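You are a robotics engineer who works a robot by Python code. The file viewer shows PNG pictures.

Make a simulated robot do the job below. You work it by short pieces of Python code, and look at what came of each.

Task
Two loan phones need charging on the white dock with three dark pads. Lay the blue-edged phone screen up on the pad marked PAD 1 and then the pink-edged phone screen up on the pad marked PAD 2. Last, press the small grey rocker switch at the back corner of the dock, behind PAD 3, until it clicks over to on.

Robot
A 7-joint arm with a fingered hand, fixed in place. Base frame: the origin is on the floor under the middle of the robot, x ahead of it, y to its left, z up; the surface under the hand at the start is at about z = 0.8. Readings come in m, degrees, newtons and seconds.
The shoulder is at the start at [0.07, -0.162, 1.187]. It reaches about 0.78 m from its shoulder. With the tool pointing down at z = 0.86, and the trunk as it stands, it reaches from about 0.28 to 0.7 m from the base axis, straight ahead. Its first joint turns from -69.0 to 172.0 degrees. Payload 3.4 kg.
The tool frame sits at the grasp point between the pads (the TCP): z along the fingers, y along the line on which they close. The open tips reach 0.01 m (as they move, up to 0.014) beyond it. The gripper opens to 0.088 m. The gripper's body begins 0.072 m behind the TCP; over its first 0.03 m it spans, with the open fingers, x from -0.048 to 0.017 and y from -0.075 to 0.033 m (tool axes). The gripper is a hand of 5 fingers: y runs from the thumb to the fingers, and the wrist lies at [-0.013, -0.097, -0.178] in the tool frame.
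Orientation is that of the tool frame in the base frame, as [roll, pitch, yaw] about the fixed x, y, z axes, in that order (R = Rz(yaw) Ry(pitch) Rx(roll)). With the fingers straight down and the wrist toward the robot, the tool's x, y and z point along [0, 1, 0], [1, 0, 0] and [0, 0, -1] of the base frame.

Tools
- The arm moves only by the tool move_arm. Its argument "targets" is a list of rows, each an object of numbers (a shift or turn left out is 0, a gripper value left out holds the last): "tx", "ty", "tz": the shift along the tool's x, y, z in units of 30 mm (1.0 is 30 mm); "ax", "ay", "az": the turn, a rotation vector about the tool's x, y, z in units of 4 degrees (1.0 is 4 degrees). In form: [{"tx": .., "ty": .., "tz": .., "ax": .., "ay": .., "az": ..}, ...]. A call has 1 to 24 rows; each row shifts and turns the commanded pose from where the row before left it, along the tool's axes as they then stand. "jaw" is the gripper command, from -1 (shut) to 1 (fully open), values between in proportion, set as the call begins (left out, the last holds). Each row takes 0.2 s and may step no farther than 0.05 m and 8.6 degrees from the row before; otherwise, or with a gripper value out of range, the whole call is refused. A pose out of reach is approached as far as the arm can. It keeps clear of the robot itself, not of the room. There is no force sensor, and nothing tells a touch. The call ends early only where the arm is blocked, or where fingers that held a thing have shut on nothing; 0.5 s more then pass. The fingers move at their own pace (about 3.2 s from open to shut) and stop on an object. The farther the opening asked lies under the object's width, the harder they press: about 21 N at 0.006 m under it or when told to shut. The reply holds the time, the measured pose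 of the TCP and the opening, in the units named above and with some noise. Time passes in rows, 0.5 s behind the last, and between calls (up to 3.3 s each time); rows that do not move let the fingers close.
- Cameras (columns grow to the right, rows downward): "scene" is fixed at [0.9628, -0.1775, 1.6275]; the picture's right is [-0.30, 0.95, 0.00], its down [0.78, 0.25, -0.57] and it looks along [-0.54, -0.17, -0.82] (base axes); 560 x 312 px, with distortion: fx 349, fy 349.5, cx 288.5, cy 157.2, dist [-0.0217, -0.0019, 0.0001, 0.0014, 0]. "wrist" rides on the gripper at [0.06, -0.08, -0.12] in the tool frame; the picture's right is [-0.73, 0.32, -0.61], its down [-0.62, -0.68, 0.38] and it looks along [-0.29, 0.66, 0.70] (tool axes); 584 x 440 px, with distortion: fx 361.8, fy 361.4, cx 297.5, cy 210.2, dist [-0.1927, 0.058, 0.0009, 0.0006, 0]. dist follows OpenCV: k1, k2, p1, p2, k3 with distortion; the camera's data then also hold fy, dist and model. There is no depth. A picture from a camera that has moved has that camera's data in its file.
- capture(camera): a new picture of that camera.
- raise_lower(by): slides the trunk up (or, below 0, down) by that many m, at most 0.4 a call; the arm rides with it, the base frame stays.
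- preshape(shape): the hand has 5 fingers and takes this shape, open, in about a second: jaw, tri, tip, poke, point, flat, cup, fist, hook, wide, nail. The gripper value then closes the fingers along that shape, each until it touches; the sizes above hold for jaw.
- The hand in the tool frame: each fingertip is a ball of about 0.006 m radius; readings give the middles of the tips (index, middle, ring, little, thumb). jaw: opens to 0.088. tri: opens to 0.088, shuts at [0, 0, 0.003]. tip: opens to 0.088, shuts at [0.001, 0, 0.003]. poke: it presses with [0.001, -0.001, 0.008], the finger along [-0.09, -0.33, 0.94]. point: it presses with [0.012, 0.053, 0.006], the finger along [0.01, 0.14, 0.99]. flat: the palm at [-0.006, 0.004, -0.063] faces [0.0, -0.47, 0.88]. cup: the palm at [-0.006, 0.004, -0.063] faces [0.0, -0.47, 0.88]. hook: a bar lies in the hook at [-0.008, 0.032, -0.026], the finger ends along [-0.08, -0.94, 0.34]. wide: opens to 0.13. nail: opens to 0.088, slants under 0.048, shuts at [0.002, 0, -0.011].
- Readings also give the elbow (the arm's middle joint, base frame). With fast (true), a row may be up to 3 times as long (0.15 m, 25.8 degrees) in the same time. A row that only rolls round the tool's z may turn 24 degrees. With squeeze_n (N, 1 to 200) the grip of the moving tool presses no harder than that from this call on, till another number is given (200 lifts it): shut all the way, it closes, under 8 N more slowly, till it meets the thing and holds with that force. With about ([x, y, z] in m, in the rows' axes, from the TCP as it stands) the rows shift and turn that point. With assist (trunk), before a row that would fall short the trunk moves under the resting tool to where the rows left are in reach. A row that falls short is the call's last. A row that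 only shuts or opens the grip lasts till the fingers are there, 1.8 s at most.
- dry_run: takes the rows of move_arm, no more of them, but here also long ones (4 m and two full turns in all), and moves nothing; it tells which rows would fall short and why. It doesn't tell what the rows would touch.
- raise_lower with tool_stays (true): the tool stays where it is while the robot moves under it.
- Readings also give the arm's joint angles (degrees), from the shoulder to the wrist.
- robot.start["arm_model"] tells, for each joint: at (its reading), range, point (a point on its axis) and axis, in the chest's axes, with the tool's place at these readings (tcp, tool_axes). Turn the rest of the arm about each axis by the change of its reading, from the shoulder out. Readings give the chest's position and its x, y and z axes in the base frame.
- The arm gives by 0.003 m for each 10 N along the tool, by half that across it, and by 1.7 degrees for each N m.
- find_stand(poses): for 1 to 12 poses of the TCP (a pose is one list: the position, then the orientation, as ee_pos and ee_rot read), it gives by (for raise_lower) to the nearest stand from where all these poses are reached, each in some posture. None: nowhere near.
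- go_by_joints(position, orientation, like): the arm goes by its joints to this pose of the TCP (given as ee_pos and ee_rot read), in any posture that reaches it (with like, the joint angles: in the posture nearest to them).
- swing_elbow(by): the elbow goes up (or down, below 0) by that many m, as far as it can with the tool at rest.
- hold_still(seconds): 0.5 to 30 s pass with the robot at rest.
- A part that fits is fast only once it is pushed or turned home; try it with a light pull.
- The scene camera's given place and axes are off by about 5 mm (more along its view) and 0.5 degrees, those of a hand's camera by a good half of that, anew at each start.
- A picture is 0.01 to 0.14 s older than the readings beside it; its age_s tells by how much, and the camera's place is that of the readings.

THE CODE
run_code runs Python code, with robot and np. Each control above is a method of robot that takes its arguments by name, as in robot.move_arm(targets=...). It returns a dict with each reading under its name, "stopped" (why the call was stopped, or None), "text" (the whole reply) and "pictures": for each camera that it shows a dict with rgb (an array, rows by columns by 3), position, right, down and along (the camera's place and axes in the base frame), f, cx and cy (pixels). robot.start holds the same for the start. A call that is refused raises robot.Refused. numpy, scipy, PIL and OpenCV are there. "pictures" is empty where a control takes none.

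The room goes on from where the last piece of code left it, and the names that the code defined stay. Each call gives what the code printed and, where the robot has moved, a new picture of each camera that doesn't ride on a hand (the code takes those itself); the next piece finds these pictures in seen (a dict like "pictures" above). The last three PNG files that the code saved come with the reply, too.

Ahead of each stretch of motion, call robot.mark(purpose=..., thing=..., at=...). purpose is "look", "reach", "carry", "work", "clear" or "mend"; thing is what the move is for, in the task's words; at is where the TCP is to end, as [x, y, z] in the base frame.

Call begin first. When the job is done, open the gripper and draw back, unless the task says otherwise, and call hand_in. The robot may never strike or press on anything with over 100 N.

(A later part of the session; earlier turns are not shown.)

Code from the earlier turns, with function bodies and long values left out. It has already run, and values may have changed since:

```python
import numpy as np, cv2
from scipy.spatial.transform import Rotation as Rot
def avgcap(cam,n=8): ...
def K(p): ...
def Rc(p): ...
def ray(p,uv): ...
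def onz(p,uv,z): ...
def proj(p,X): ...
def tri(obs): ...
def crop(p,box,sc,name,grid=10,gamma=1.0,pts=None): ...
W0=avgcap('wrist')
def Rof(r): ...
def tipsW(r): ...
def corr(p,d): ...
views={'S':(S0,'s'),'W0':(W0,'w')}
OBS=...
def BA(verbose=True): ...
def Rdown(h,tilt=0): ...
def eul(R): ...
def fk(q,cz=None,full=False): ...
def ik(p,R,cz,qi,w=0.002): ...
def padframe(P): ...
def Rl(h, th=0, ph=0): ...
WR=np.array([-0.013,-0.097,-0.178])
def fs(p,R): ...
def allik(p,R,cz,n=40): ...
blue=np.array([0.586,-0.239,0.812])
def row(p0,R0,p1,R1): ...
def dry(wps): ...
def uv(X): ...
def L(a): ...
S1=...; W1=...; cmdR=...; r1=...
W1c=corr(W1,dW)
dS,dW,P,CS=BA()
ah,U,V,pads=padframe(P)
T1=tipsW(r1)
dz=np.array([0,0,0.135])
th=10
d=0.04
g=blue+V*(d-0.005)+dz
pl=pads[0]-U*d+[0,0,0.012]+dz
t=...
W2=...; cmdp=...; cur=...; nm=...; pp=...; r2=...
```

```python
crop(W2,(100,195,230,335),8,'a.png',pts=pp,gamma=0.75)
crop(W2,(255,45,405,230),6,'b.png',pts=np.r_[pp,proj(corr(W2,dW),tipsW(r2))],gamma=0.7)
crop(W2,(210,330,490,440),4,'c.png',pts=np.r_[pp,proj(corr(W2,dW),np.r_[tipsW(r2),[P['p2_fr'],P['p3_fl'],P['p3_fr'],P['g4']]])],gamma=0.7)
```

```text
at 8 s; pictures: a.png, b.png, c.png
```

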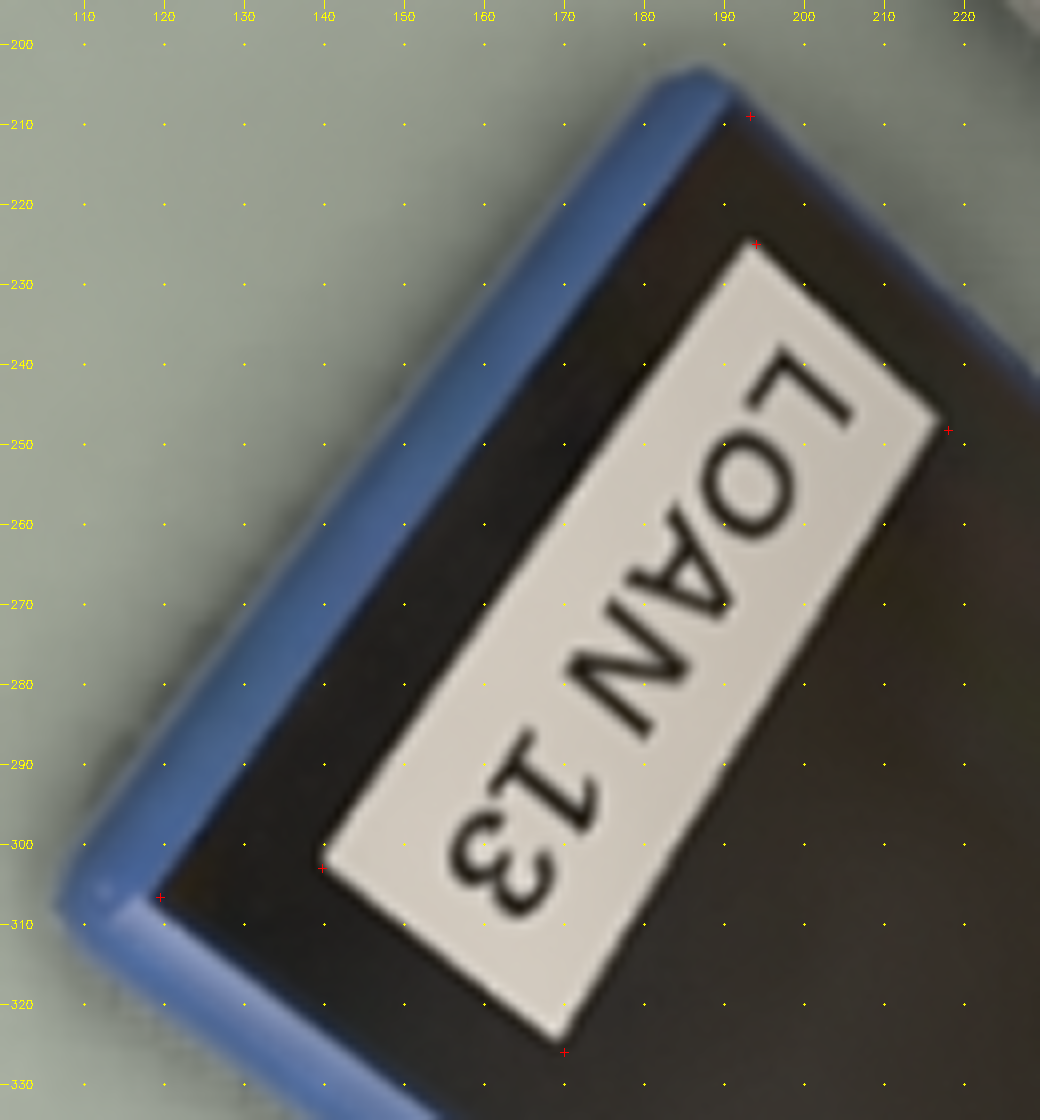

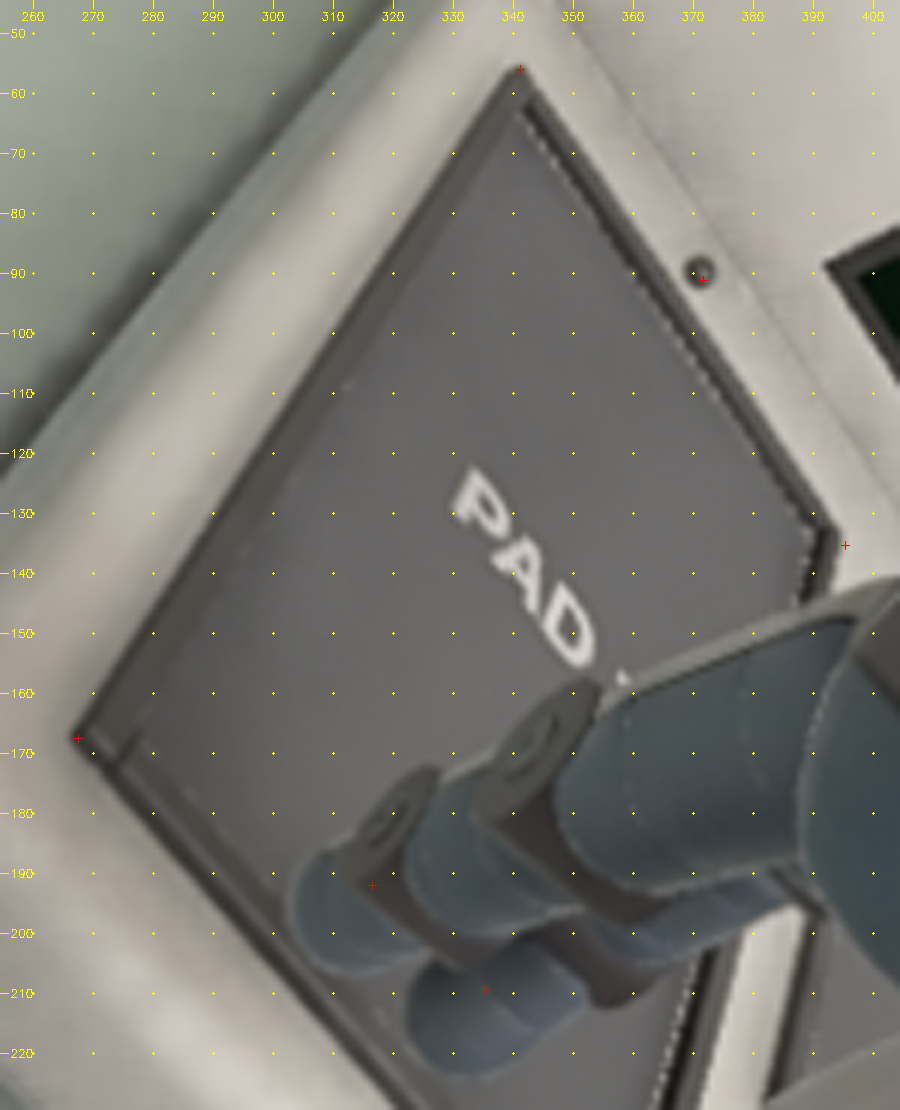

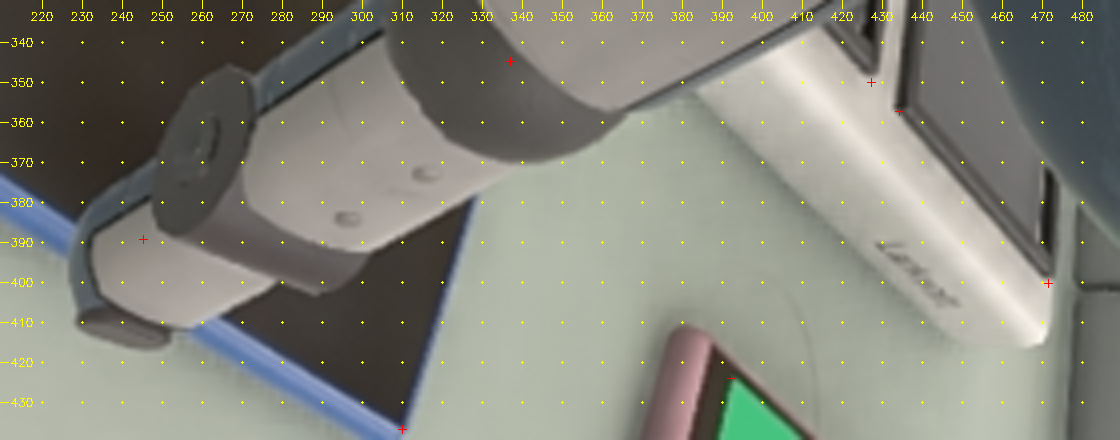

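```python
views['W2']=(W2,'w')
for n,q in {'bl1':(217.2,247),'bl2':(169.3,325.2),'bl3':(139.2,302),'bl4':(193.2,224.1),'p1_fl':(265.9,167.2),'p1_br':(394.6,133),'p1_bl':(341,54.8),'led1':(371.1,89.8),
 'bs1':(191.6,207),'bs3':(309.5,436),'bs4':(118,306.6),'g4':(392.5,423),'p2_fr':(428.5,349),'p3_fl':(433.5,357),'p3_fr':(472.5,399.5)}.items(): OBS.append(('W2',n,q,0.4 if n[0] in 'bl' else 0.9))
dS,dW,P,CS=BA()
ah,U,V,pads=padframe(P);print(ah,pads)
zt=np.mean([P[f'bl{i}'][2] for i in range(1,5)])
B=np.array([onz(CS['W1'],q,zt) for q in [(108.6,253.4),(225.3,347.3),(195,411.8),(55,318.8)]])
bc=B.mean(0);lv=(B[0]-B[1]+B[3]-B[2]);lv/=np.linalg.norm(lv);lu=np.array([lv[1],-lv[0],0]);bh=np.degrees(np.arctan2(lu[1],lu[0]))
print(B,bc,bh,np.linalg.norm(B-np.roll(B,1,0),axis=1))
def sil(v,q):
    o,d=ray(CS[v],q);X=o+d*(zt-o[2])/d[2];return round((X-bc)@lu,4),round((X-bc)@lv,4),'slope',round(d@lu/-d[2],3),round(d@lv/-d[2],3)
for v,q in [('W2',(150,244.3)),('W2',(130,271.3)),('W2',(130,327.3)),('W2',(220,232)),('W2',(280,426.5)),('W2',(320,410)),('W1',(80,277.5)),('W1',(65,335)),('W1',(125,265)),('W1',(170,401.7)),('W1',(213.5,380)),('W0',(120,149.3)),('W0',(91.5,110))]: print(v,q,sil(v,q))
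```

```text
cost 20.779362508840045 130 scene [-0.0014  0.0004 -0.0012] [-0.1164 -0.133  -0.1654] wrist [-0.002   0.0003  0.0014] [-0.0076 -0.5128  0.1376]
bl1 [ 0.6352 -0.2194  0.8078] [0.0008 0.001  0.001 ]
bl2 [ 0.5995 -0.1835  0.8078] [0.0008 0.001  0.001 ]
bl3 [ 0.6128 -0.1703  0.8079] [0.0008 0.001  0.001 ]
bl4 [ 0.6487 -0.2062  0.8078] [0.0008 0.001  0.001 ]
bs1 [ 0.6582 -0.2072  0.8075] [0.0008 0.0011 0.0012]
bs2 [ 0.5581 -0.3058  0.8067] [0.0008 0.001  0.0012]
bs3 [ 0.5117 -0.2602  0.8075] [0.0008 0.0009 0.001 ]
bs4 [ 0.6124 -0.1607  0.8064] [0.0008 0.001  0.0013]
g1 [ 0.4305 -0.3947  0.8075] [0.0009 0.0009 0.001 ]
g2 [ 0.3907 -0.349   0.8074] [0.0009 0.0009 0.001 ]
g3 [ 0.4369 -0.3088  0.8074] [0.0009 0.0009 0.001 ]
g4 [ 0.4765 -0.3546  0.8074] [0.0008 0.0009 0.001 ]
led1 [ 0.7796 -0.4221  0.8283] [0.001  0.0011 0.0011]
led2 [ 0.6982 -0.5035  0.8283] [0.0011 0.001  0.0011]
led3 [ 0.6165 -0.585   0.8283] [0.0011 0.001  0.0011]
p1_bl [ 0.8044 -0.3759  0.8293] [0.001  0.0011 0.001 ]
p1_br [ 0.7335 -0.4467  0.8292] [0.0009 0.001  0.001 ]
p1_fl [ 0.6773 -0.2482  0.8292] [0.0008 0.001  0.0009]
p1_fr [ 0.6061 -0.3188  0.8292] [0.0008 0.0009 0.0009]
p2_bl [ 0.7225 -0.457   0.8293] [0.0011 0.001  0.001 ]
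p2_br [ 0.6519 -0.5274  0.8293] [0.0011 0.001  0.001 ]
p2_fl [ 0.596  -0.3292  0.8292] [0.0008 0.0009 0.0009]
p2_fr [ 0.5241 -0.4003  0.8293] [0.0008 0.0009 0.0009]
p3_bl [ 0.6407 -0.5391  0.8293] [0.0011 0.001  0.001 ]
p3_br [ 0.5704 -0.6094  0.8293] [0.0011 0.001  0.001 ]
p3_fl [ 0.5138 -0.4112  0.8292] [0.0008 0.0008 0.0009]
p3_fr [ 0.4427 -0.4813  0.8293] [0.0008 0.0008 0.001 ]
pl1 [ 0.3787 -0.4335  0.8074] [0.0008 0.0009 0.001 ]
pl2 [ 0.3454 -0.395   0.8074] [0.0008 0.0009 0.001 ]
pl3 [ 0.3597 -0.3824  0.8074] [0.0008 0.0009 0.001 ]
pl4 [ 0.3932 -0.4211  0.8074] [0.0008 0.0009 0.001 ]
sw_base_l [ 0.6155 -0.6102  0.8695] [0.0021 0.002  0.0027]
sw_base_r [ 0.606  -0.6185  0.8703] [0.0021 0.002  0.0027]
sw_tip_l [ 0.6004 -0.597   0.8575] [0.0021 0.0019 0.0027]
sw_tip_r [ 0.5922 -0.6034  0.8593] [0.0021 0.0019 0.0028]
top_fl [ 0.8382 -0.3966  0.8945] [0.0021 0.0018 0.0025]
top_fr [ 0.5885 -0.6476  0.8907] [0.0021 0.002  0.0026]
-45.12633618476721 [array([ 0.7053, -0.3474,  0.8292]), array([ 0.6236, -0.4285,  0.8293]), array([ 0.5419, -0.5103,  0.8293])]
[[ 0.6578 -0.2073  0.8078]
 [ 0.5582 -0.305   0.8078]
 [ 0.5117 -0.2602  0.8078]
 [ 0.6126 -0.1605  0.8078]] [ 0.5851 -0.2332  0.8078] -45.457746717016924 [0.065  0.1395 0.0645 0.1418]
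W2 (150, 244.3) (np.float64(0.0), np.float64(0.076), 'slope', np.float64(0.465), np.float64(-0.212))
W2 (130, 271.3) (np.float64(-0.0168), np.float64(0.0758), 'slope', np.float64(0.362), np.float64(-0.214))
W2 (130, 327.3) (np.float64(-0.0371), np.float64(0.0608), 'slope', np.float64(0.239), np.float64(-0.305))
W2 (220, 232) (np.float64(0.0338), np.float64(0.0489), 'slope', np.float64(0.67), np.float64(-0.377))
W2 (280, 426.5) (np.float64(-0.0366), np.float64(-0.0446), 'slope', np.float64(0.242), np.float64(-0.947))
W2 (320, 410) (np.float64(-0.0145), np.float64(-0.0727), 'slope', np.float64(0.376), np.float64(-1.118))
W1 (80, 277.5) (np.float64(0.0027), np.float64(0.0754), 'slope', np.float64(0.263), np.float64(-0.117))
W1 (65, 335) (np.float64(-0.0376), np.float64(0.0576), 'slope', np.float64(0.128), np.float64(-0.177))
W1 (125, 265) (np.float64(0.0341), np.float64(0.0534), 'slope', np.float64(0.368), np.float64(-0.191))
W1 (170, 401.7) (np.float64(-0.0358), np.float64(-0.0448), 'slope', np.float64(0.134), np.float64(-0.52))
W1 (213.5, 380) (np.float64(0.0002), np.float64(-0.0738), 'slope', np.float64(0.254), np.float64(-0.617))
W0 (120, 149.3) (np.float64(-0.0027), np.float64(-0.0798), 'slope', np.float64(0.295), np.float64(0.614))
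W0 (91.5, 110) (np.float64(-0.0378), np.float64(-0.0166), 'slope', np.float64(0.217), np.float64(0.754))
at 8 s; pictures: none, as the robot has not moved
```

```python
from scipy.spatial.transform import Slerp
from scipy.interpolate import PchipInterpolator
def plan(wps,step=0.03,astep=7.0,n=None,ease=(True,True)):
    ps=np.array([cmdp]+[np.array(w[0],float) for w in wps]);Rs=Rot.from_matrix([cmdR]+[w[1] for w in wps])
    st=[w[2] if len(w)>2 else step for w in wps]
    seg=[max(np.linalg.norm(ps[i+1]-ps[i])/st[i],np.degrees((Rs[i].inv()*Rs[i+1]).magnitude())/astep,1e-3) for i in range(len(wps))]
    s=np.r_[0,np.cumsum(seg)];f=PchipInterpolator(s,ps);g=Slerp(s,Rs)
    if n is None: n=int(np.ceil(s[-1]+0.8*sum(ease)))
    w=np.ones(n)
    if ease[0] and n>2: w[0]*=0.4;w[1]*=0.8
    if ease[1] and n>2: w[-1]*=0.4;w[-2]*=0.8
    t=np.minimum(np.cumsum(w)/w.sum()*s[-1],s[-1])
    return [(f(x),g(x).as_matrix()) for x in t]
def torows(path):
    rows=[];p,R=cmdp,cmdR
    for p1,R1 in path: rows.append(row(p,R,p1,R1));p,R=p1,R1
    return rows
def show(r):
    print({k:r.get(k) for k in ['stopped','t','ee_pos','ee_rot','grip_width','joint angles','chest position']});print('tips',r['fingertips'])
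    print('err',np.array(r['ee_pos'])-cmdp,np.degrees(Rot.from_matrix(cmdR.T@Rof(r)).as_rotvec()));print(tipsW(r)[[0,1,4]])
def go(path,**kw):
    global cmdp,cmdR,cur
    r=robot.move_arm(targets=torows(path),**kw);cmdp,cmdR=np.array(path[-1][0]),path[-1][1];cur=r;show(r)
    extra=[k for k in r if k not in robot.start]
    if extra or r['stopped']: print(r['text'])
    return r
Z=np.array([0,0,1.])
bc=np.array([0.5850,-0.2333,0]);TH=10.5
g=bc+lv*0.033+Z*0.8105;Rg=Rl(-45.4,TH)
robot.mark(purpose='reach',thing='blue-edged phone',at=L(g))
path=plan([(g,Rg)],step=0.014)
print(len(path),robot.dry_run(targets=torows(path))['text'])
r3=go(path,jaw=0.88)
W3=avgcap('wrist')
pp=proj(corr(W3,dW),np.r_[[P[n] for n in ['bl1','bl2','bl3','bl4','bs1','bs4','p1_fl']],tipsW(r3)[[0,1,4]]]);print(pp)
crop(W3,(150,110,450,440),3,'a.png',grid=20,pts=pp,gamma=0.7)
```

```text
6 every row is in reach
fingertips at the last pose, as now bent (base frame): [[0.648, -0.241, 0.807], [0.638, -0.251, 0.809], [0.596, -0.215, 0.86], [0.589, -0.219, 0.867], [0.573, -0.175, 0.809]]
{'stopped': None, 't': 9.4, 'ee_pos': [0.6088, -0.2109, 0.8099], 'ee_rot': [-179.7, 10.6, 44.5], 'grip_width': 0.0809, 'joint angles': [105.7, 21.0, -134.6, 74.3, 78.2, -70.9, 99.0], 'chest position': [0.0017, -0.0015, 1.0516]}
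tips [[0.0068, 0.0473, 0.0037], [-0.0071, 0.0469, 0.0031], [-0.0205, -0.0054, -0.0462], [-0.0293, -0.0068, -0.0513], [0.0, -0.0481, 0.0018]]
err [ 0.0003 -0.0007 -0.0006] [ 0.3183 -0.0997  0.0986]
[[ 0.6462 -0.2404  0.8048]
 [ 0.6362 -0.2497  0.8079]
 [ 0.5749 -0.1768  0.8084]]
t: 9.4
ee_pos: [0.6088, -0.2109, 0.8099]
ee_rot: [-179.7, 10.6, 44.5]
grip_width: 0.0809
shape: tri
fingertips: [[0.0068, 0.0473, 0.0037], [-0.0071, 0.0469, 0.0031], [-0.0205, -0.0054, -0.0462], [-0.0293, -0.0068, -0.0513], [0.0, -0.0481, 0.0018]]
joint angles: [105.7, 21.0, -134.6, 74.3, 78.2, -70.9, 99.0]
elbow: [0.3614, -0.2503, 1.115]
joints allow a turn about the tool's z of: [30.0, -120.0]
trunk travel left (down, up): [-0.538, 0.402]
chest position: [0.0017, -0.0015, 1.0516]
chest axes: [[1.0, 0.0, -0.0012], [0.0, 1.0, 0.0014], [0.0012, -0.0014, 1.0]]
[[293.2467 218.0282]
 [247.5249 313.4971]
 [211.8411 283.5862]
 [266.7941 188.6381]
 [263.8788 168.616 ]
 [186.2601 289.2476]
 [345.5226 125.0545]
 [312.4214 197.6327]
 [332.1611 214.6395]
 [247.9781 385.1022]]
at 9 s; pictures: scene, a.png
```

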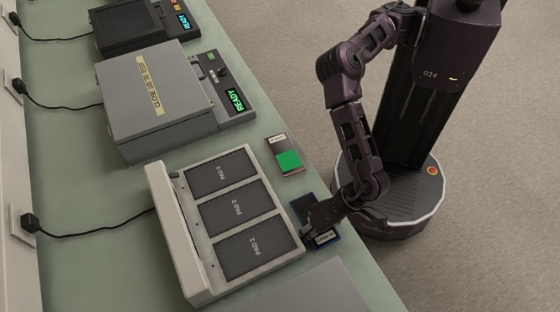

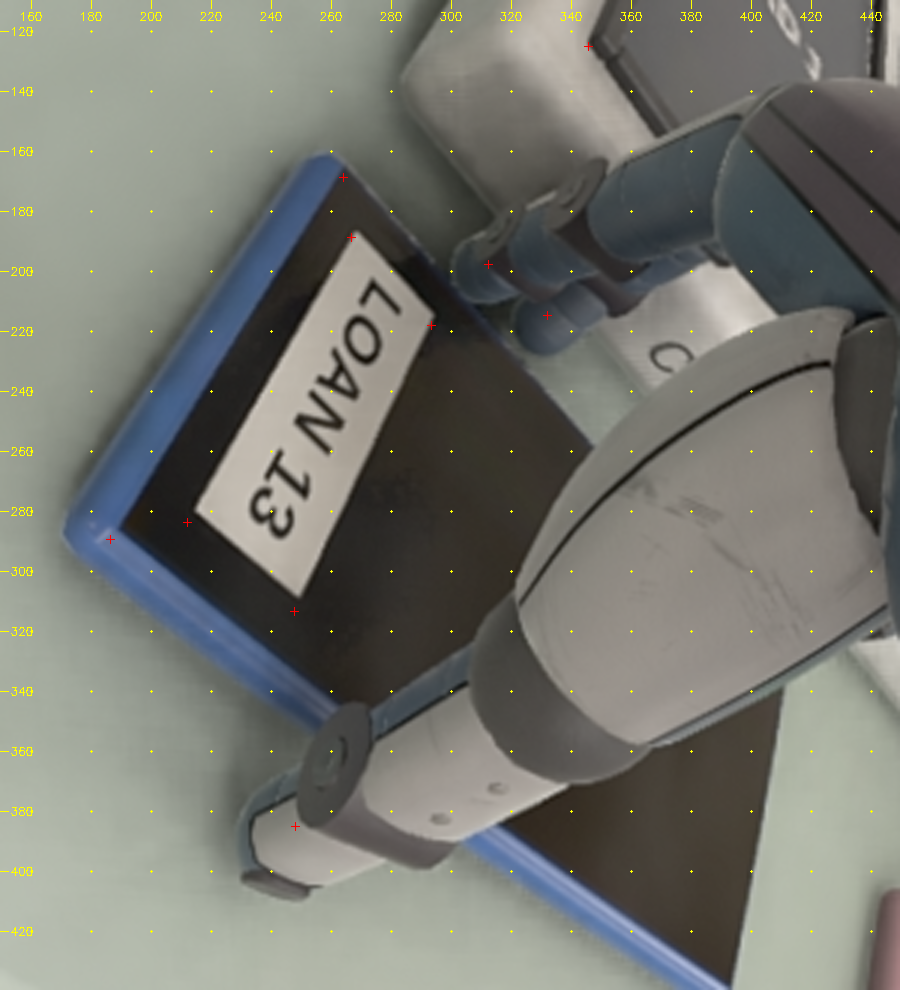

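```python
pp=proj(corr(W3,dW),np.r_[[P[n] for n in ['bl1','bl2','bl3','bl4','bs1','bs4','p1_fl','p1_bl','p1_br','led1','g4']],tipsW(r3)[[0,1,4]]]);print(pp)
crop(W3,(165,150,350,325),6,'a.png',pts=pp,gamma=0.7)
crop(W3,(330,10,470,140),7,'b.png',pts=pp,gamma=0.7)
crop(W3,(0,0,584,440),2,'c.png',grid=20,pts=pp)
for W_,r_ in [(W0,robot.start),(W1,r1),(W2,r2),(W3,r3)]:
    print(W_['age_s'],Rof(r_).T@(W_['position']-r_['ee_pos']),np.degrees(Rot.from_matrix(Rof(r_).T@Rc(W_)).as_rotvec()))
print([robot.capture(camera='wrist')['pictures']['wrist']['position'] for i in range(4)])
```

```text
[[293.2467 218.0282]
 [247.5249 313.4971]
 [211.8411 283.5862]
 [266.7941 188.6381]
 [263.8788 168.616 ]
 [186.2601 289.2476]
 [345.5226 125.0545]
 [392.2349  20.8443]
 [444.7143 109.6187]
 [420.5331  61.4857]
 [459.2955 421.5968]
 [312.4214 197.6327]
 [332.1611 214.6395]
 [247.9781 385.1022]]
0.03 [ 0.0607 -0.0806 -0.1218] [-39.547   45.6633 136.0107]
0.039 [ 0.0587 -0.0801 -0.1198] [-39.461   45.6475 136.1334]
0.047 [ 0.0589 -0.0801 -0.1197] [-39.3421  45.6759 135.9417]
0.044 [ 0.0593 -0.0802 -0.1205] [-39.298   45.7527 135.9801]
[array([ 0.6105, -0.0977,  0.9178]), array([ 0.6105, -0.0977,  0.9178]), array([ 0.6105, -0.0977,  0.9178]), array([ 0.6105, -0.0977,  0.9178])]
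at 9 s; pictures: a.png, b.png, c.png
```

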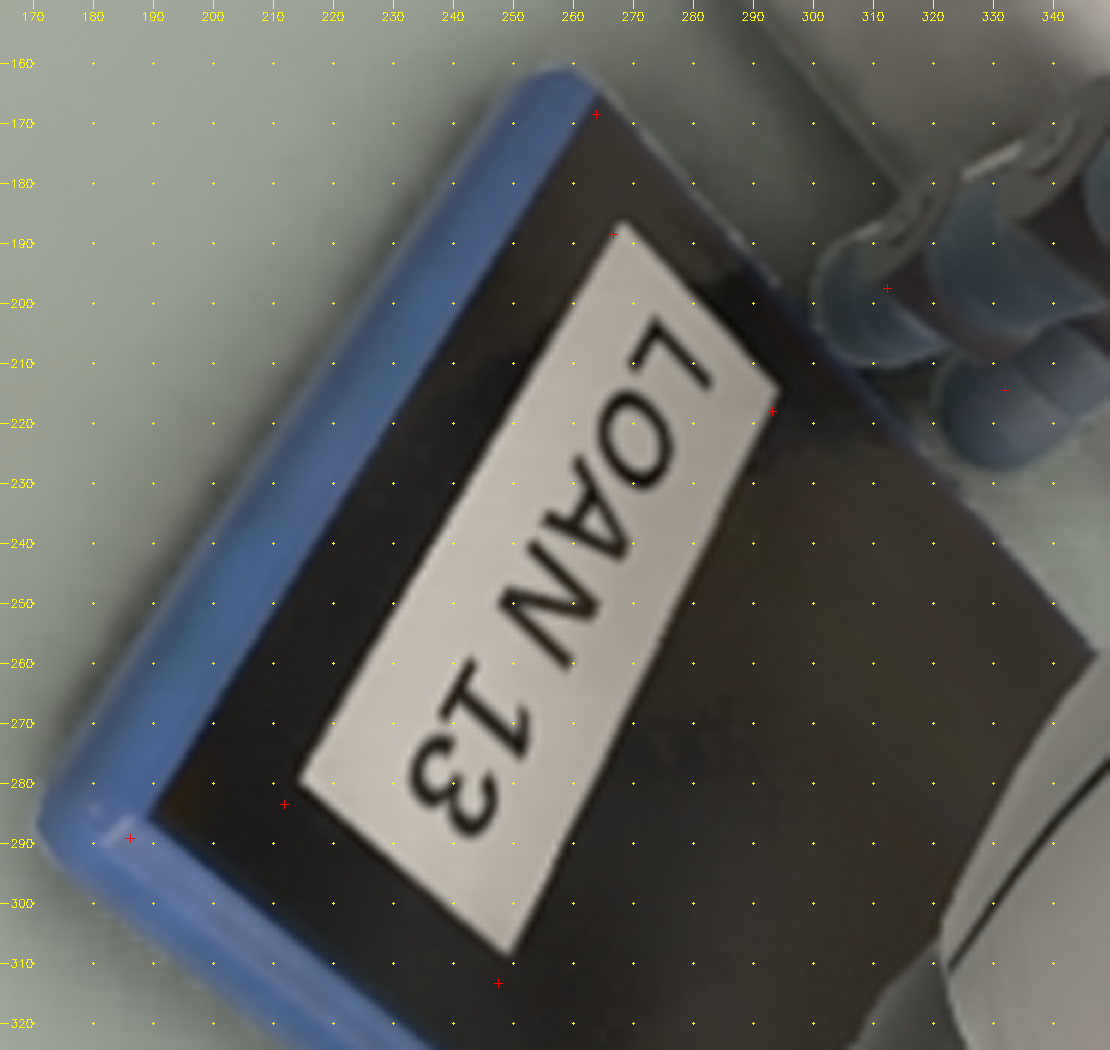

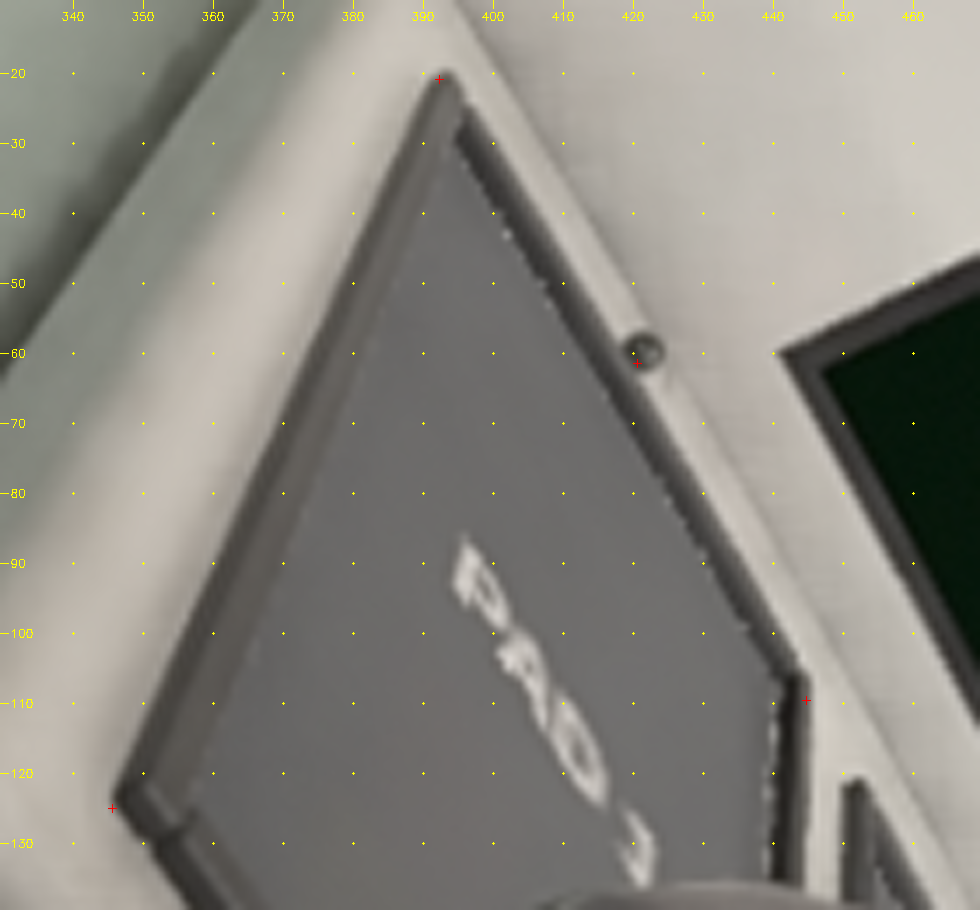

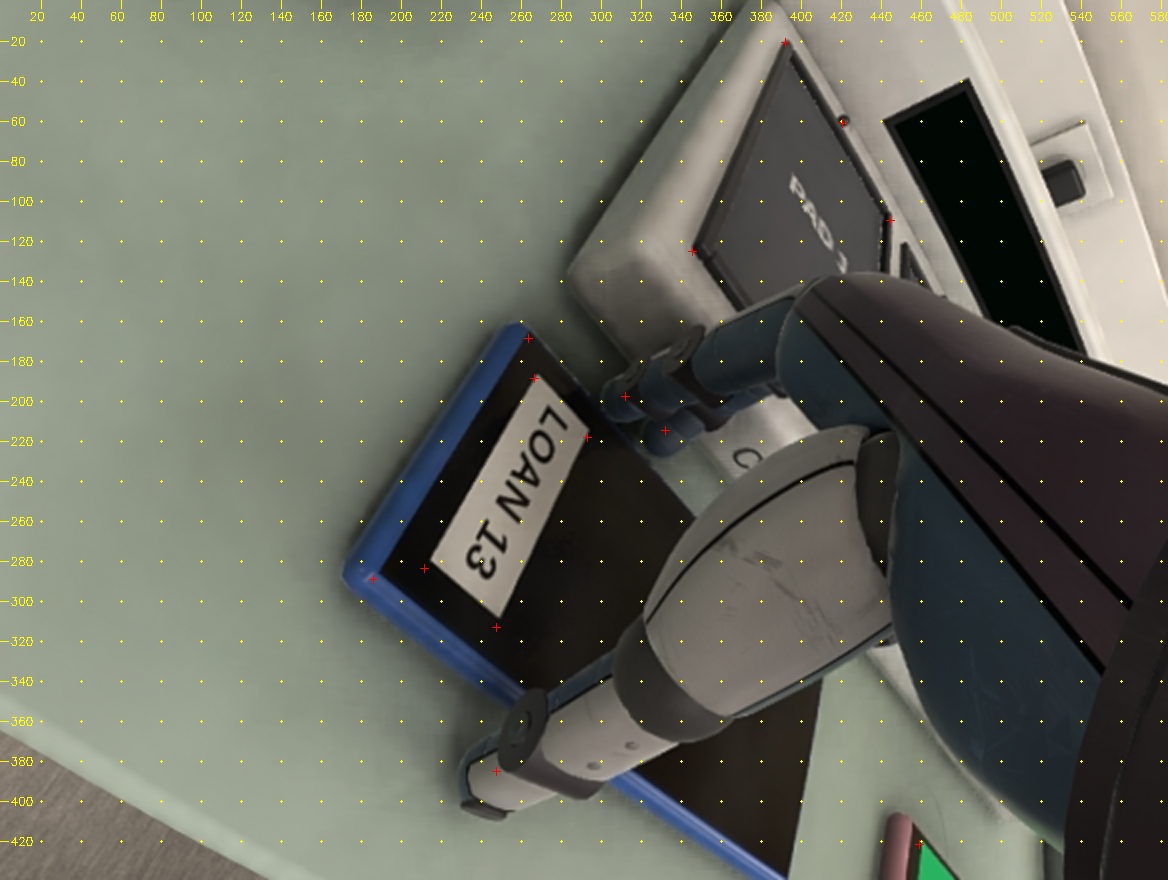

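```python
W3b=avgcap('wrist');print(np.abs(W3b['rgb']-W3['rgb']).mean(),W3b['position'],W3['position'])
print(cv2.phaseCorrelate(W3['rgb'][170:320,180:298,0],W3b['rgb'][170:320,180:298,0]))
views['W3']=(W3,'w')
for n,q in {'bl1':(294.7,214.2),'bl2':(249.2,309.2),'bl3':(214,279.6),'bl4':(268.2,185.9),'p1_fl':(345.5,123.3),'p1_br':(445,106.3),'p1_bl':(393,18.8),'led1':(421.5,59.8),
 'bs1':(264,165.5),'bs4':(189.2,286),'g4':(460.5,419.5)}.items(): OBS.append(('W3',n,q,0.4 if n[0] in 'bl' else 1.0))
dS,dW,P,CS=BA(False)
for n in ['bl1','bl2','bl3','bl4','bs1','bs4','g4','led1','p1_fl']: print(n,P[n])
for v in CS:
    if v!='S': print(v,CS[v]['position']-corr(views[v][0],dW)['position'])
print(proj(corr(W3,dW),tipsW(r3)[[0,1,4]]))
```

```text
0.717460240244915 [ 0.6105 -0.0977  0.9178] [ 0.6105 -0.0977  0.9178]
((-0.020381605194607744, 0.01793002711980307), 0.9914068847167833)
cost 30.544464332858407 152 scene [-0.0017  0.0003 -0.0012] [-0.131  -0.1285 -0.1207] wrist [-0.0021  0.0004  0.0017] [ 0.0002 -0.4791  0.2019]
bl1 [ 0.6357 -0.2196  0.8083]
bl2 [ 0.6001 -0.1838  0.8082]
bl3 [ 0.6133 -0.1706  0.8083]
bl4 [ 0.649  -0.2065  0.8082]
bs1 [ 0.6588 -0.2077  0.8071]
bs4 [ 0.6127 -0.161   0.8074]
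g4 [ 0.477  -0.3547  0.8077]
led1 [ 0.7797 -0.4223  0.8289]
p1_fl [ 0.6776 -0.2485  0.8294]
W0 [ 0.      0.0001 -0.    ]
W1 [0.0001 0.0001 0.0001]
W2 [ 0.0002 -0.0003  0.    ]
W3 [-0.0005  0.0002 -0.0002]
[[312.319  197.4054]
 [332.1064 214.4214]
 [247.9925 385.299 ]]
at 9 s; pictures: none, as the robot has not moved
```

```python
crop(W3,(420,395,490,440),14,'a.png',gamma=0.8)
crop(W2,(355,385,430,440),14,'b.png',gamma=0.8)
zt=0.8075
G=np.array([P[f'g{i}'] for i in range(1,5)]);PL=np.array([P[f'pl{i}'] for i in range(1,5)])
pv=G.mean(0)-PL.mean(0);pv[2]=0;pv/=np.linalg.norm(pv);pu=np.array([pv[1],-pv[0],0]);print(np.degrees(np.arctan2(pu[1],pu[0])))
PS=np.array([onz(CS['W0'],q,zt) for q in [(87.4,194.3),(137.8,196.6),(149,301),(94.2,307)]]);pc=PS.mean(0);print(PS,pc,np.linalg.norm(PS-np.roll(PS,1,0),axis=1))
from scipy.ndimage import map_coordinates
def prof(v,c,d,ss):
    X=c+np.outer(ss,d);q=proj(CS[v],X);im=views[v][0]['rgb']
    o=CS[v]['position'];m=X[len(X)//2]-o
    print(v,'slope',m@d/-m[2])
    for s_,col in zip(ss,np.array([map_coordinates(im[...,k],[q[:,1],q[:,0]],order=1) for k in range(3)]).T): print('  %.1f'%(s_*1000),col.round().astype(int),end=';')
    print()
prof('W3',pc+pu*0.026,pv,np.arange(0.066,0.098,0.001))
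prof('W2',pc+pu*0.026,pv,np.arange(0.066,0.092,0.001))
prof('W0',pc,pv,np.arange(0.066,0.08,0.001))
b3=np.r_[bc[:2],zt]
for v in ['W1','W2','W3']:
    prof(v,b3,lv,np.arange(0.067,0.082,0.001))
prof('W3',b3+lv*0.06,-lu,np.arange(0.028,0.042,0.001))
prof('W3',b3+lv*0.06,lu,np.arange(0.028,0.042,0.001))
```

```text
-48.94082119306162
[[ 0.4436 -0.3002  0.8075]
 [ 0.4863 -0.35    0.8075]
 [ 0.3795 -0.4421  0.8075]
 [ 0.3363 -0.3931  0.8075]] [ 0.4114 -0.3713  0.8075] [0.1419 0.0656 0.1411 0.0654]
W3 slope -2.3073529046500134
  66.0 [48 42 31];  67.0 [49 39 30];  68.0 [58 44 36];  69.0 [77 56 50];  70.0 [105  77  73];  71.0 [140 105 104];  72.0 [160 119 119];  73.0 [160 115 116];  74.0 [157 111 113];  75.0 [153 108 109];  76.0 [147 104 105];  77.0 [140  99 100];  78.0 [133  94  96];  79.0 [125  89  90];  80.0 [118  85  85];  81.0 [111  81  81];  82.0 [105  77  77];  83.0 [100  74  73];  84.0 [94 70 69];  85.0 [87 65 64];  86.0 [81 61 59];  87.0 [75 57 56];  88.0 [70 54 51];  89.0 [66 52 49];  90.0 [70 60 55];  91.0 [81 75 68];  92.0 [92 91 81];  93.0 [96 98 86];  94.0 [100 103  90];  95.0 [103 107  93];  96.0 [112 116 101];  97.0 [119 124 108];
W2 slope -1.512159019366543
  66.0 [36 31 24];  67.0 [36 29 23];  68.0 [39 29 23];  69.0 [49 32 28];  70.0 [84 58 56];  71.0 [139 103 104];  72.0 [165 123 124];  73.0 [173 126 128];  74.0 [162 116 118];  75.0 [149 105 107];  76.0 [135  95  97];  77.0 [122  87  87];  78.0 [109  78  78];  79.0 [98 71 70];  80.0 [90 66 65];  81.0 [83 61 60];  82.0 [79 60 58];  83.0 [75 57 56];  84.0 [69 55 52];  85.0 [69 58 54];  86.0 [77 71 64];  87.0 [85 83 74];  88.0 [90 91 80];  89.0 [96 98 86];  90.0 [103 106  92];  91.0 [110 114 100];
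W0 slope 0.47716845550972065
  66.0 [34 30 27];  67.0 [33 29 26];  68.0 [33 25 22];  69.0 [44 29 28];  70.0 [70 47 47];  71.0 [133 104 104];  72.0 [159 129 127];  73.0 [157 132 128];  74.0 [147 134 125];  75.0 [141 137 125];  76.0 [138 141 127];  77.0 [138 144 128];  78.0 [140 146 129];  79.0 [142 148 132];
W1 slope -0.12201882629485661
  67.0 [26 24 22];  68.0 [29 27 25];  69.0 [28 28 29];  70.0 [28 34 46];  71.0 [ 53  70 100];  72.0 [ 58  83 124];  73.0 [ 50  74 114];  74.0 [47 67 98];  75.0 [69 83 99];  76.0 [ 92 100 100];  77.0 [ 96 102  94];  78.0 [105 111 100];  79.0 [117 124 111];  80.0 [126 134 120];  81.0 [133 141 126];
W2 slope -0.22435440618435273
  67.0 [17 16 14];  68.0 [19 18 16];  69.0 [22 20 19];  70.0 [19 20 25];  71.0 [43 60 88];  72.0 [ 44  68 107];  73.0 [42 65 99];  74.0 [38 58 88];  75.0 [40 54 76];  76.0 [66 74 80];  77.0 [68 72 66];  78.0 [81 86 77];  79.0 [92 97 87];  80.0 [101 107  96];  81.0 [107 113 101];
W3 slope -0.36625165310296914
  67.0 [15 14 13];  68.0 [16 15 14];  69.0 [18 16 15];  70.0 [20 20 22];  71.0 [41 55 82];  72.0 [41 62 97];  73.0 [40 61 92];  74.0 [37 55 83];  75.0 [33 49 71];  76.0 [43 54 69];  77.0 [54 60 61];  78.0 [64 68 61];  79.0 [79 84 75];  80.0 [90 96 86];  81.0 [ 96 101  90];
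W3 slope -0.4110980477323376
  28.0 [13 12 12];  29.0 [12 12 12];  30.0 [12 12 12];  31.0 [13 14 16];  32.0 [19 29 47];  33.0 [ 61  79 117];  34.0 [ 57  74 110];  35.0 [ 59  77 116];  36.0 [ 44  66 106];  37.0 [ 55  73 105];  38.0 [72 80 83];  39.0 [80 85 77];  40.0 [90 95 87];  41.0 [ 98 104  95];  42.0 [104 110 100];
W3 slope 1.0627188505436722
  28.0 [27 25 20];  29.0 [28 26 21];  30.0 [26 23 19];  31.0 [26 23 19];  32.0 [28 25 23];  33.0 [35 34 34];  34.0 [49 49 48];  35.0 [38 39 35];  36.0 [40 42 36];  37.0 [44 46 40];  38.0 [48 50 44];  39.0 [51 53 46];  40.0 [52 55 48];  41.0 [54 57 49];  42.0 [55 57 50];
at 9 s; pictures: a.png, b.png
```

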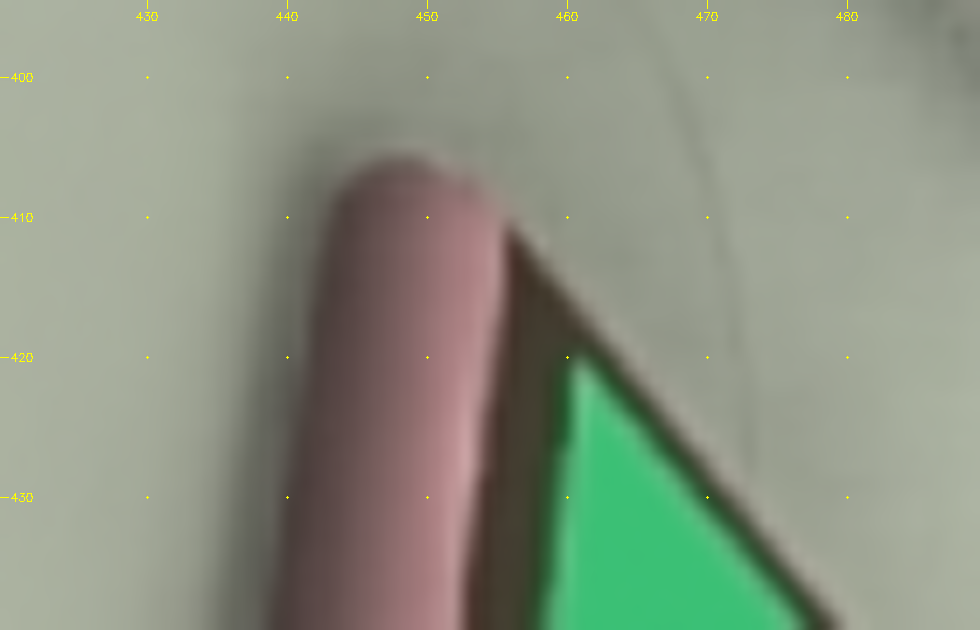

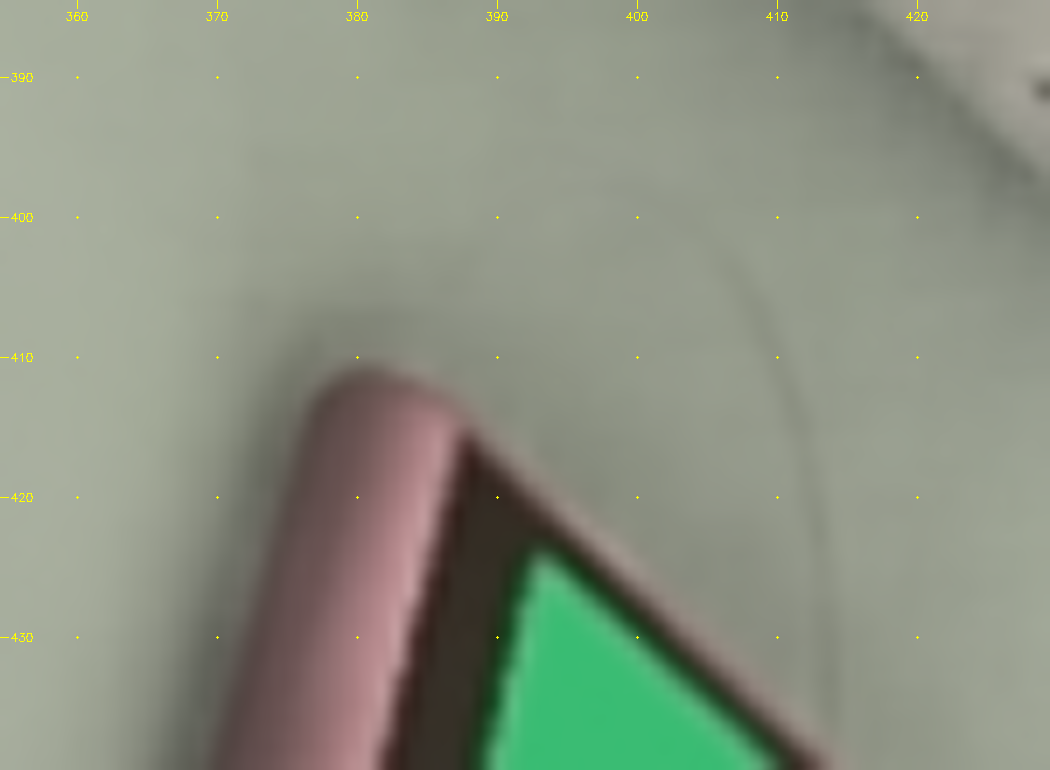

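```python
def Rg_(h,th,ph): # lean ph about the phone's long (horizontal) axis, then th about the closing line
    return Rdown(h)@Rot.from_euler('x',-ph,degrees=True).as_matrix()@Rot.from_euler('y',-th,degrees=True).as_matrix()
Rg=Rg_(-45.4,10,1.7);g=cmdp-Z*0.0015+lu*0.0003
print((np.array(cur['fingertips'])@Rg.T+g)[[0,1,4]])
r=go([(g,Rg)])
r4=go([(g,Rg)],jaw=-1)
W4=avgcap('wrist')
pp=proj(corr(W4,dW),np.r_[[P[n] for n in ['bl1','bl2','bl3','bl4','bs1','bs4','p1_fl','led1']],tipsW(r4)[[0,1,4]]]);print(pp)
crop(W4,(150,40,450,440),3,'a.png',grid=20,pts=pp,gamma=0.7)
```

```text
[[ 0.6463 -0.2399  0.8056]
 [ 0.6363 -0.2491  0.8086]
 [ 0.5748 -0.1764  0.8058]]
{'stopped': None, 't': 9.9, 'ee_pos': [0.6092, -0.2096, 0.808], 'ee_rot': [178.2, 9.9, 44.2], 'grip_width': 0.0809, 'joint angles': [105.8, 20.8, -135.2, 75.8, 76.0, -70.8, 102.0], 'chest position': [0.0016, -0.0014, 1.0516]}
tips [[0.0068, 0.0473, 0.0037], [-0.0071, 0.0469, 0.0031], [-0.0205, -0.0054, -0.0462], [-0.0293, -0.0068, -0.0513], [0.0, -0.0481, 0.0018]]
err [ 0.0005  0.0008 -0.001 ] [-0.0565  0.0925  0.1017]
[[ 0.6468 -0.2392  0.8047]
 [ 0.6367 -0.2483  0.8076]
 [ 0.5753 -0.1756  0.8047]]
t: 9.9
ee_pos: [0.6092, -0.2096, 0.808]
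ee_rot: [178.2, 9.9, 44.2]
grip_width: 0.0809
shape: tri
fingertips: [[0.0068, 0.0473, 0.0037], [-0.0071, 0.0469, 0.0031], [-0.0205, -0.0054, -0.0462], [-0.0293, -0.0068, -0.0513], [0.0, -0.0481, 0.0018]]
joint angles: [105.8, 20.8, -135.2, 75.8, 76.0, -70.8, 102.0]
elbow: [0.3618, -0.2506, 1.1128]
joints allow a turn about the tool's z of: [30.0, -120.0]
trunk travel left (down, up): [-0.538, 0.402]
chest position: [0.0016, -0.0014, 1.0516]
chest axes: [[1.0, 0.0, -0.0011], [0.0, 1.0, 0.0013], [0.0011, -0.0013, 1.0]]
{'stopped': None, 't': 11.5, 'ee_pos': [0.6079, -0.2095, 0.811], 'ee_rot': [178.6, 9.8, 44.2], 'grip_width': 0.0676, 'joint angles': [105.9, 20.9, -135.1, 75.8, 76.2, -70.8, 101.9], 'chest position': [0.0011, -0.0011, 1.0516]}
tips [[0.0072, 0.0379, 0.0044], [-0.0069, 0.038, 0.0032], [-0.0214, -0.0063, -0.0506], [-0.0292, -0.0067, -0.0543], [-0.0018, -0.0413, 0.0038]]
err [-0.0008  0.0009  0.002 ] [0.3434 0.1928 0.1041]
[[ 0.6391 -0.2322  0.8064]
 [ 0.6293 -0.2418  0.8099]
 [ 0.5773 -0.1818  0.8066]]
t: 11.5
ee_pos: [0.6079, -0.2095, 0.811]
ee_rot: [178.6, 9.8, 44.2]
grip_width: 0.0676
shape: tri
fingertips: [[0.0072, 0.0379, 0.0044], [-0.0069, 0.038, 0.0032], [-0.0214, -0.0063, -0.0506], [-0.0292, -0.0067, -0.0543], [-0.0018, -0.0413, 0.0038]]
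joint angles: [105.9, 20.9, -135.1, 75.8, 76.2, -70.8, 101.9]
elbow: [0.3594, -0.253, 1.1139]
joints allow a turn about the tool's z of: [30.0, -120.0]
trunk travel left (down, up): [-0.538, 0.402]
chest position: [0.0011, -0.0011, 1.0516]
chest axes: [[1.0, 0.0, -0.0006], [0.0, 1.0, 0.0011], [0.0006, -0.0011, 1.0]]
[[294.5543 215.7482]
 [252.0561 309.6129]
 [216.6043 280.0489]
 [267.9925 187.3499]
 [263.7168 167.7317]
 [192.1126 286.1079]
 [343.4407 124.412 ]
 [414.7855  63.3536]
 [307.1437 209.8672]
 [329.0941 226.3732]
 [258.6275 371.6619]]
at 11 s; pictures: scene, a.png
```

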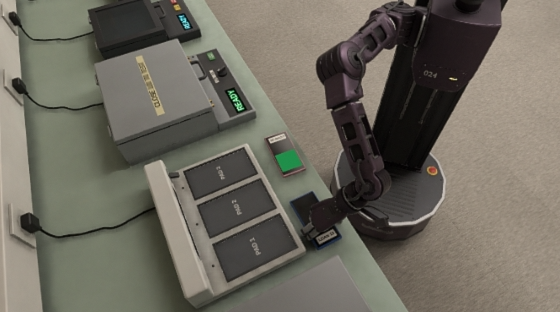

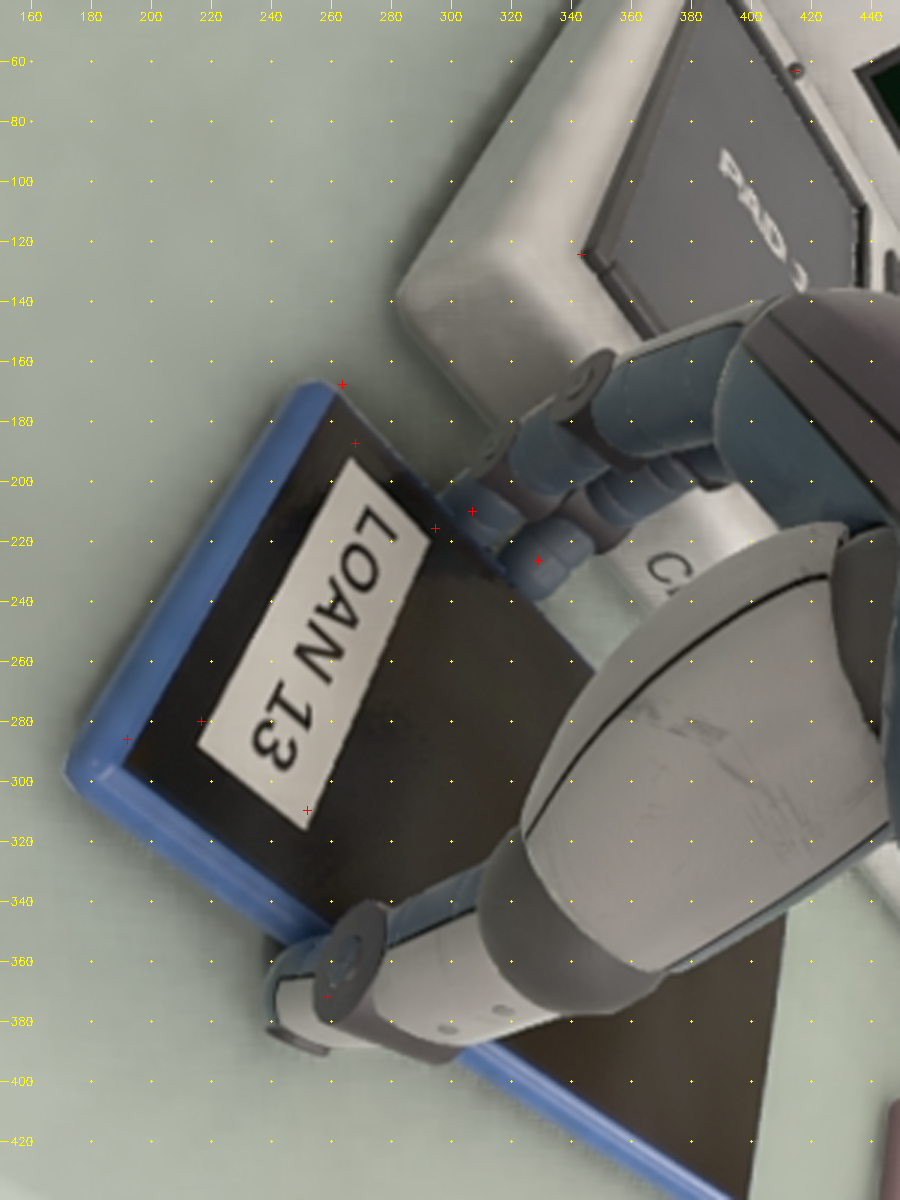

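```python
robot.mark(purpose='carry',thing='blue-edged phone',at=L(pads[0]-U*0.037+Z*0.011))
def go(path,**kw):
    global cmdp,cmdR,cur
    r=robot.move_arm(targets=torows(path),**kw);cmdp,cmdR=np.array(path[-1][0]),path[-1][1];cur=r;show(r)
    extra=[k for k in r if k not in robot.start and not k.startswith('joints allow')]
    if extra or r['stopped']: print(r['text'])
    return r
r5=go([(g+Z*h,Rg) for h in (0.004,0.011,0.021,0.033,0.044,0.05)])
W5=avgcap('wrist');S5=avgcap('scene')
crop(W5,(0,0,584,440),2,'a.png',grid=20,gamma=0.8)
crop(S5,(250,160,380,280),7,'b.png',gamma=0.8)
```

```text
{'stopped': None, 't': 13.2, 'ee_pos': [0.6086, -0.2083, 0.8585], 'ee_rot': [178.4, 9.7, 44.2], 'grip_width': 0.065, 'joint angles': [112.0, 21.7, -134.8, 77.8, 79.8, -73.4, 98.6], 'chest position': [0.0012, -0.0032, 1.0524]}
tips [[0.0084, 0.0392, 0.003], [-0.0084, 0.0359, 0.0044], [-0.0205, -0.0043, -0.0552], [-0.0311, -0.0041, -0.0597], [-0.0003, -0.0389, 0.0037]]
err [-0.0001  0.0021 -0.0005] [0.1434 0.2926 0.1073]
[[ 0.6417 -0.2309  0.8552]
 [ 0.6274 -0.2403  0.8566]
 [ 0.5808 -0.1813  0.8538]]
at 13 s; pictures: scene, a.png, b.png
```

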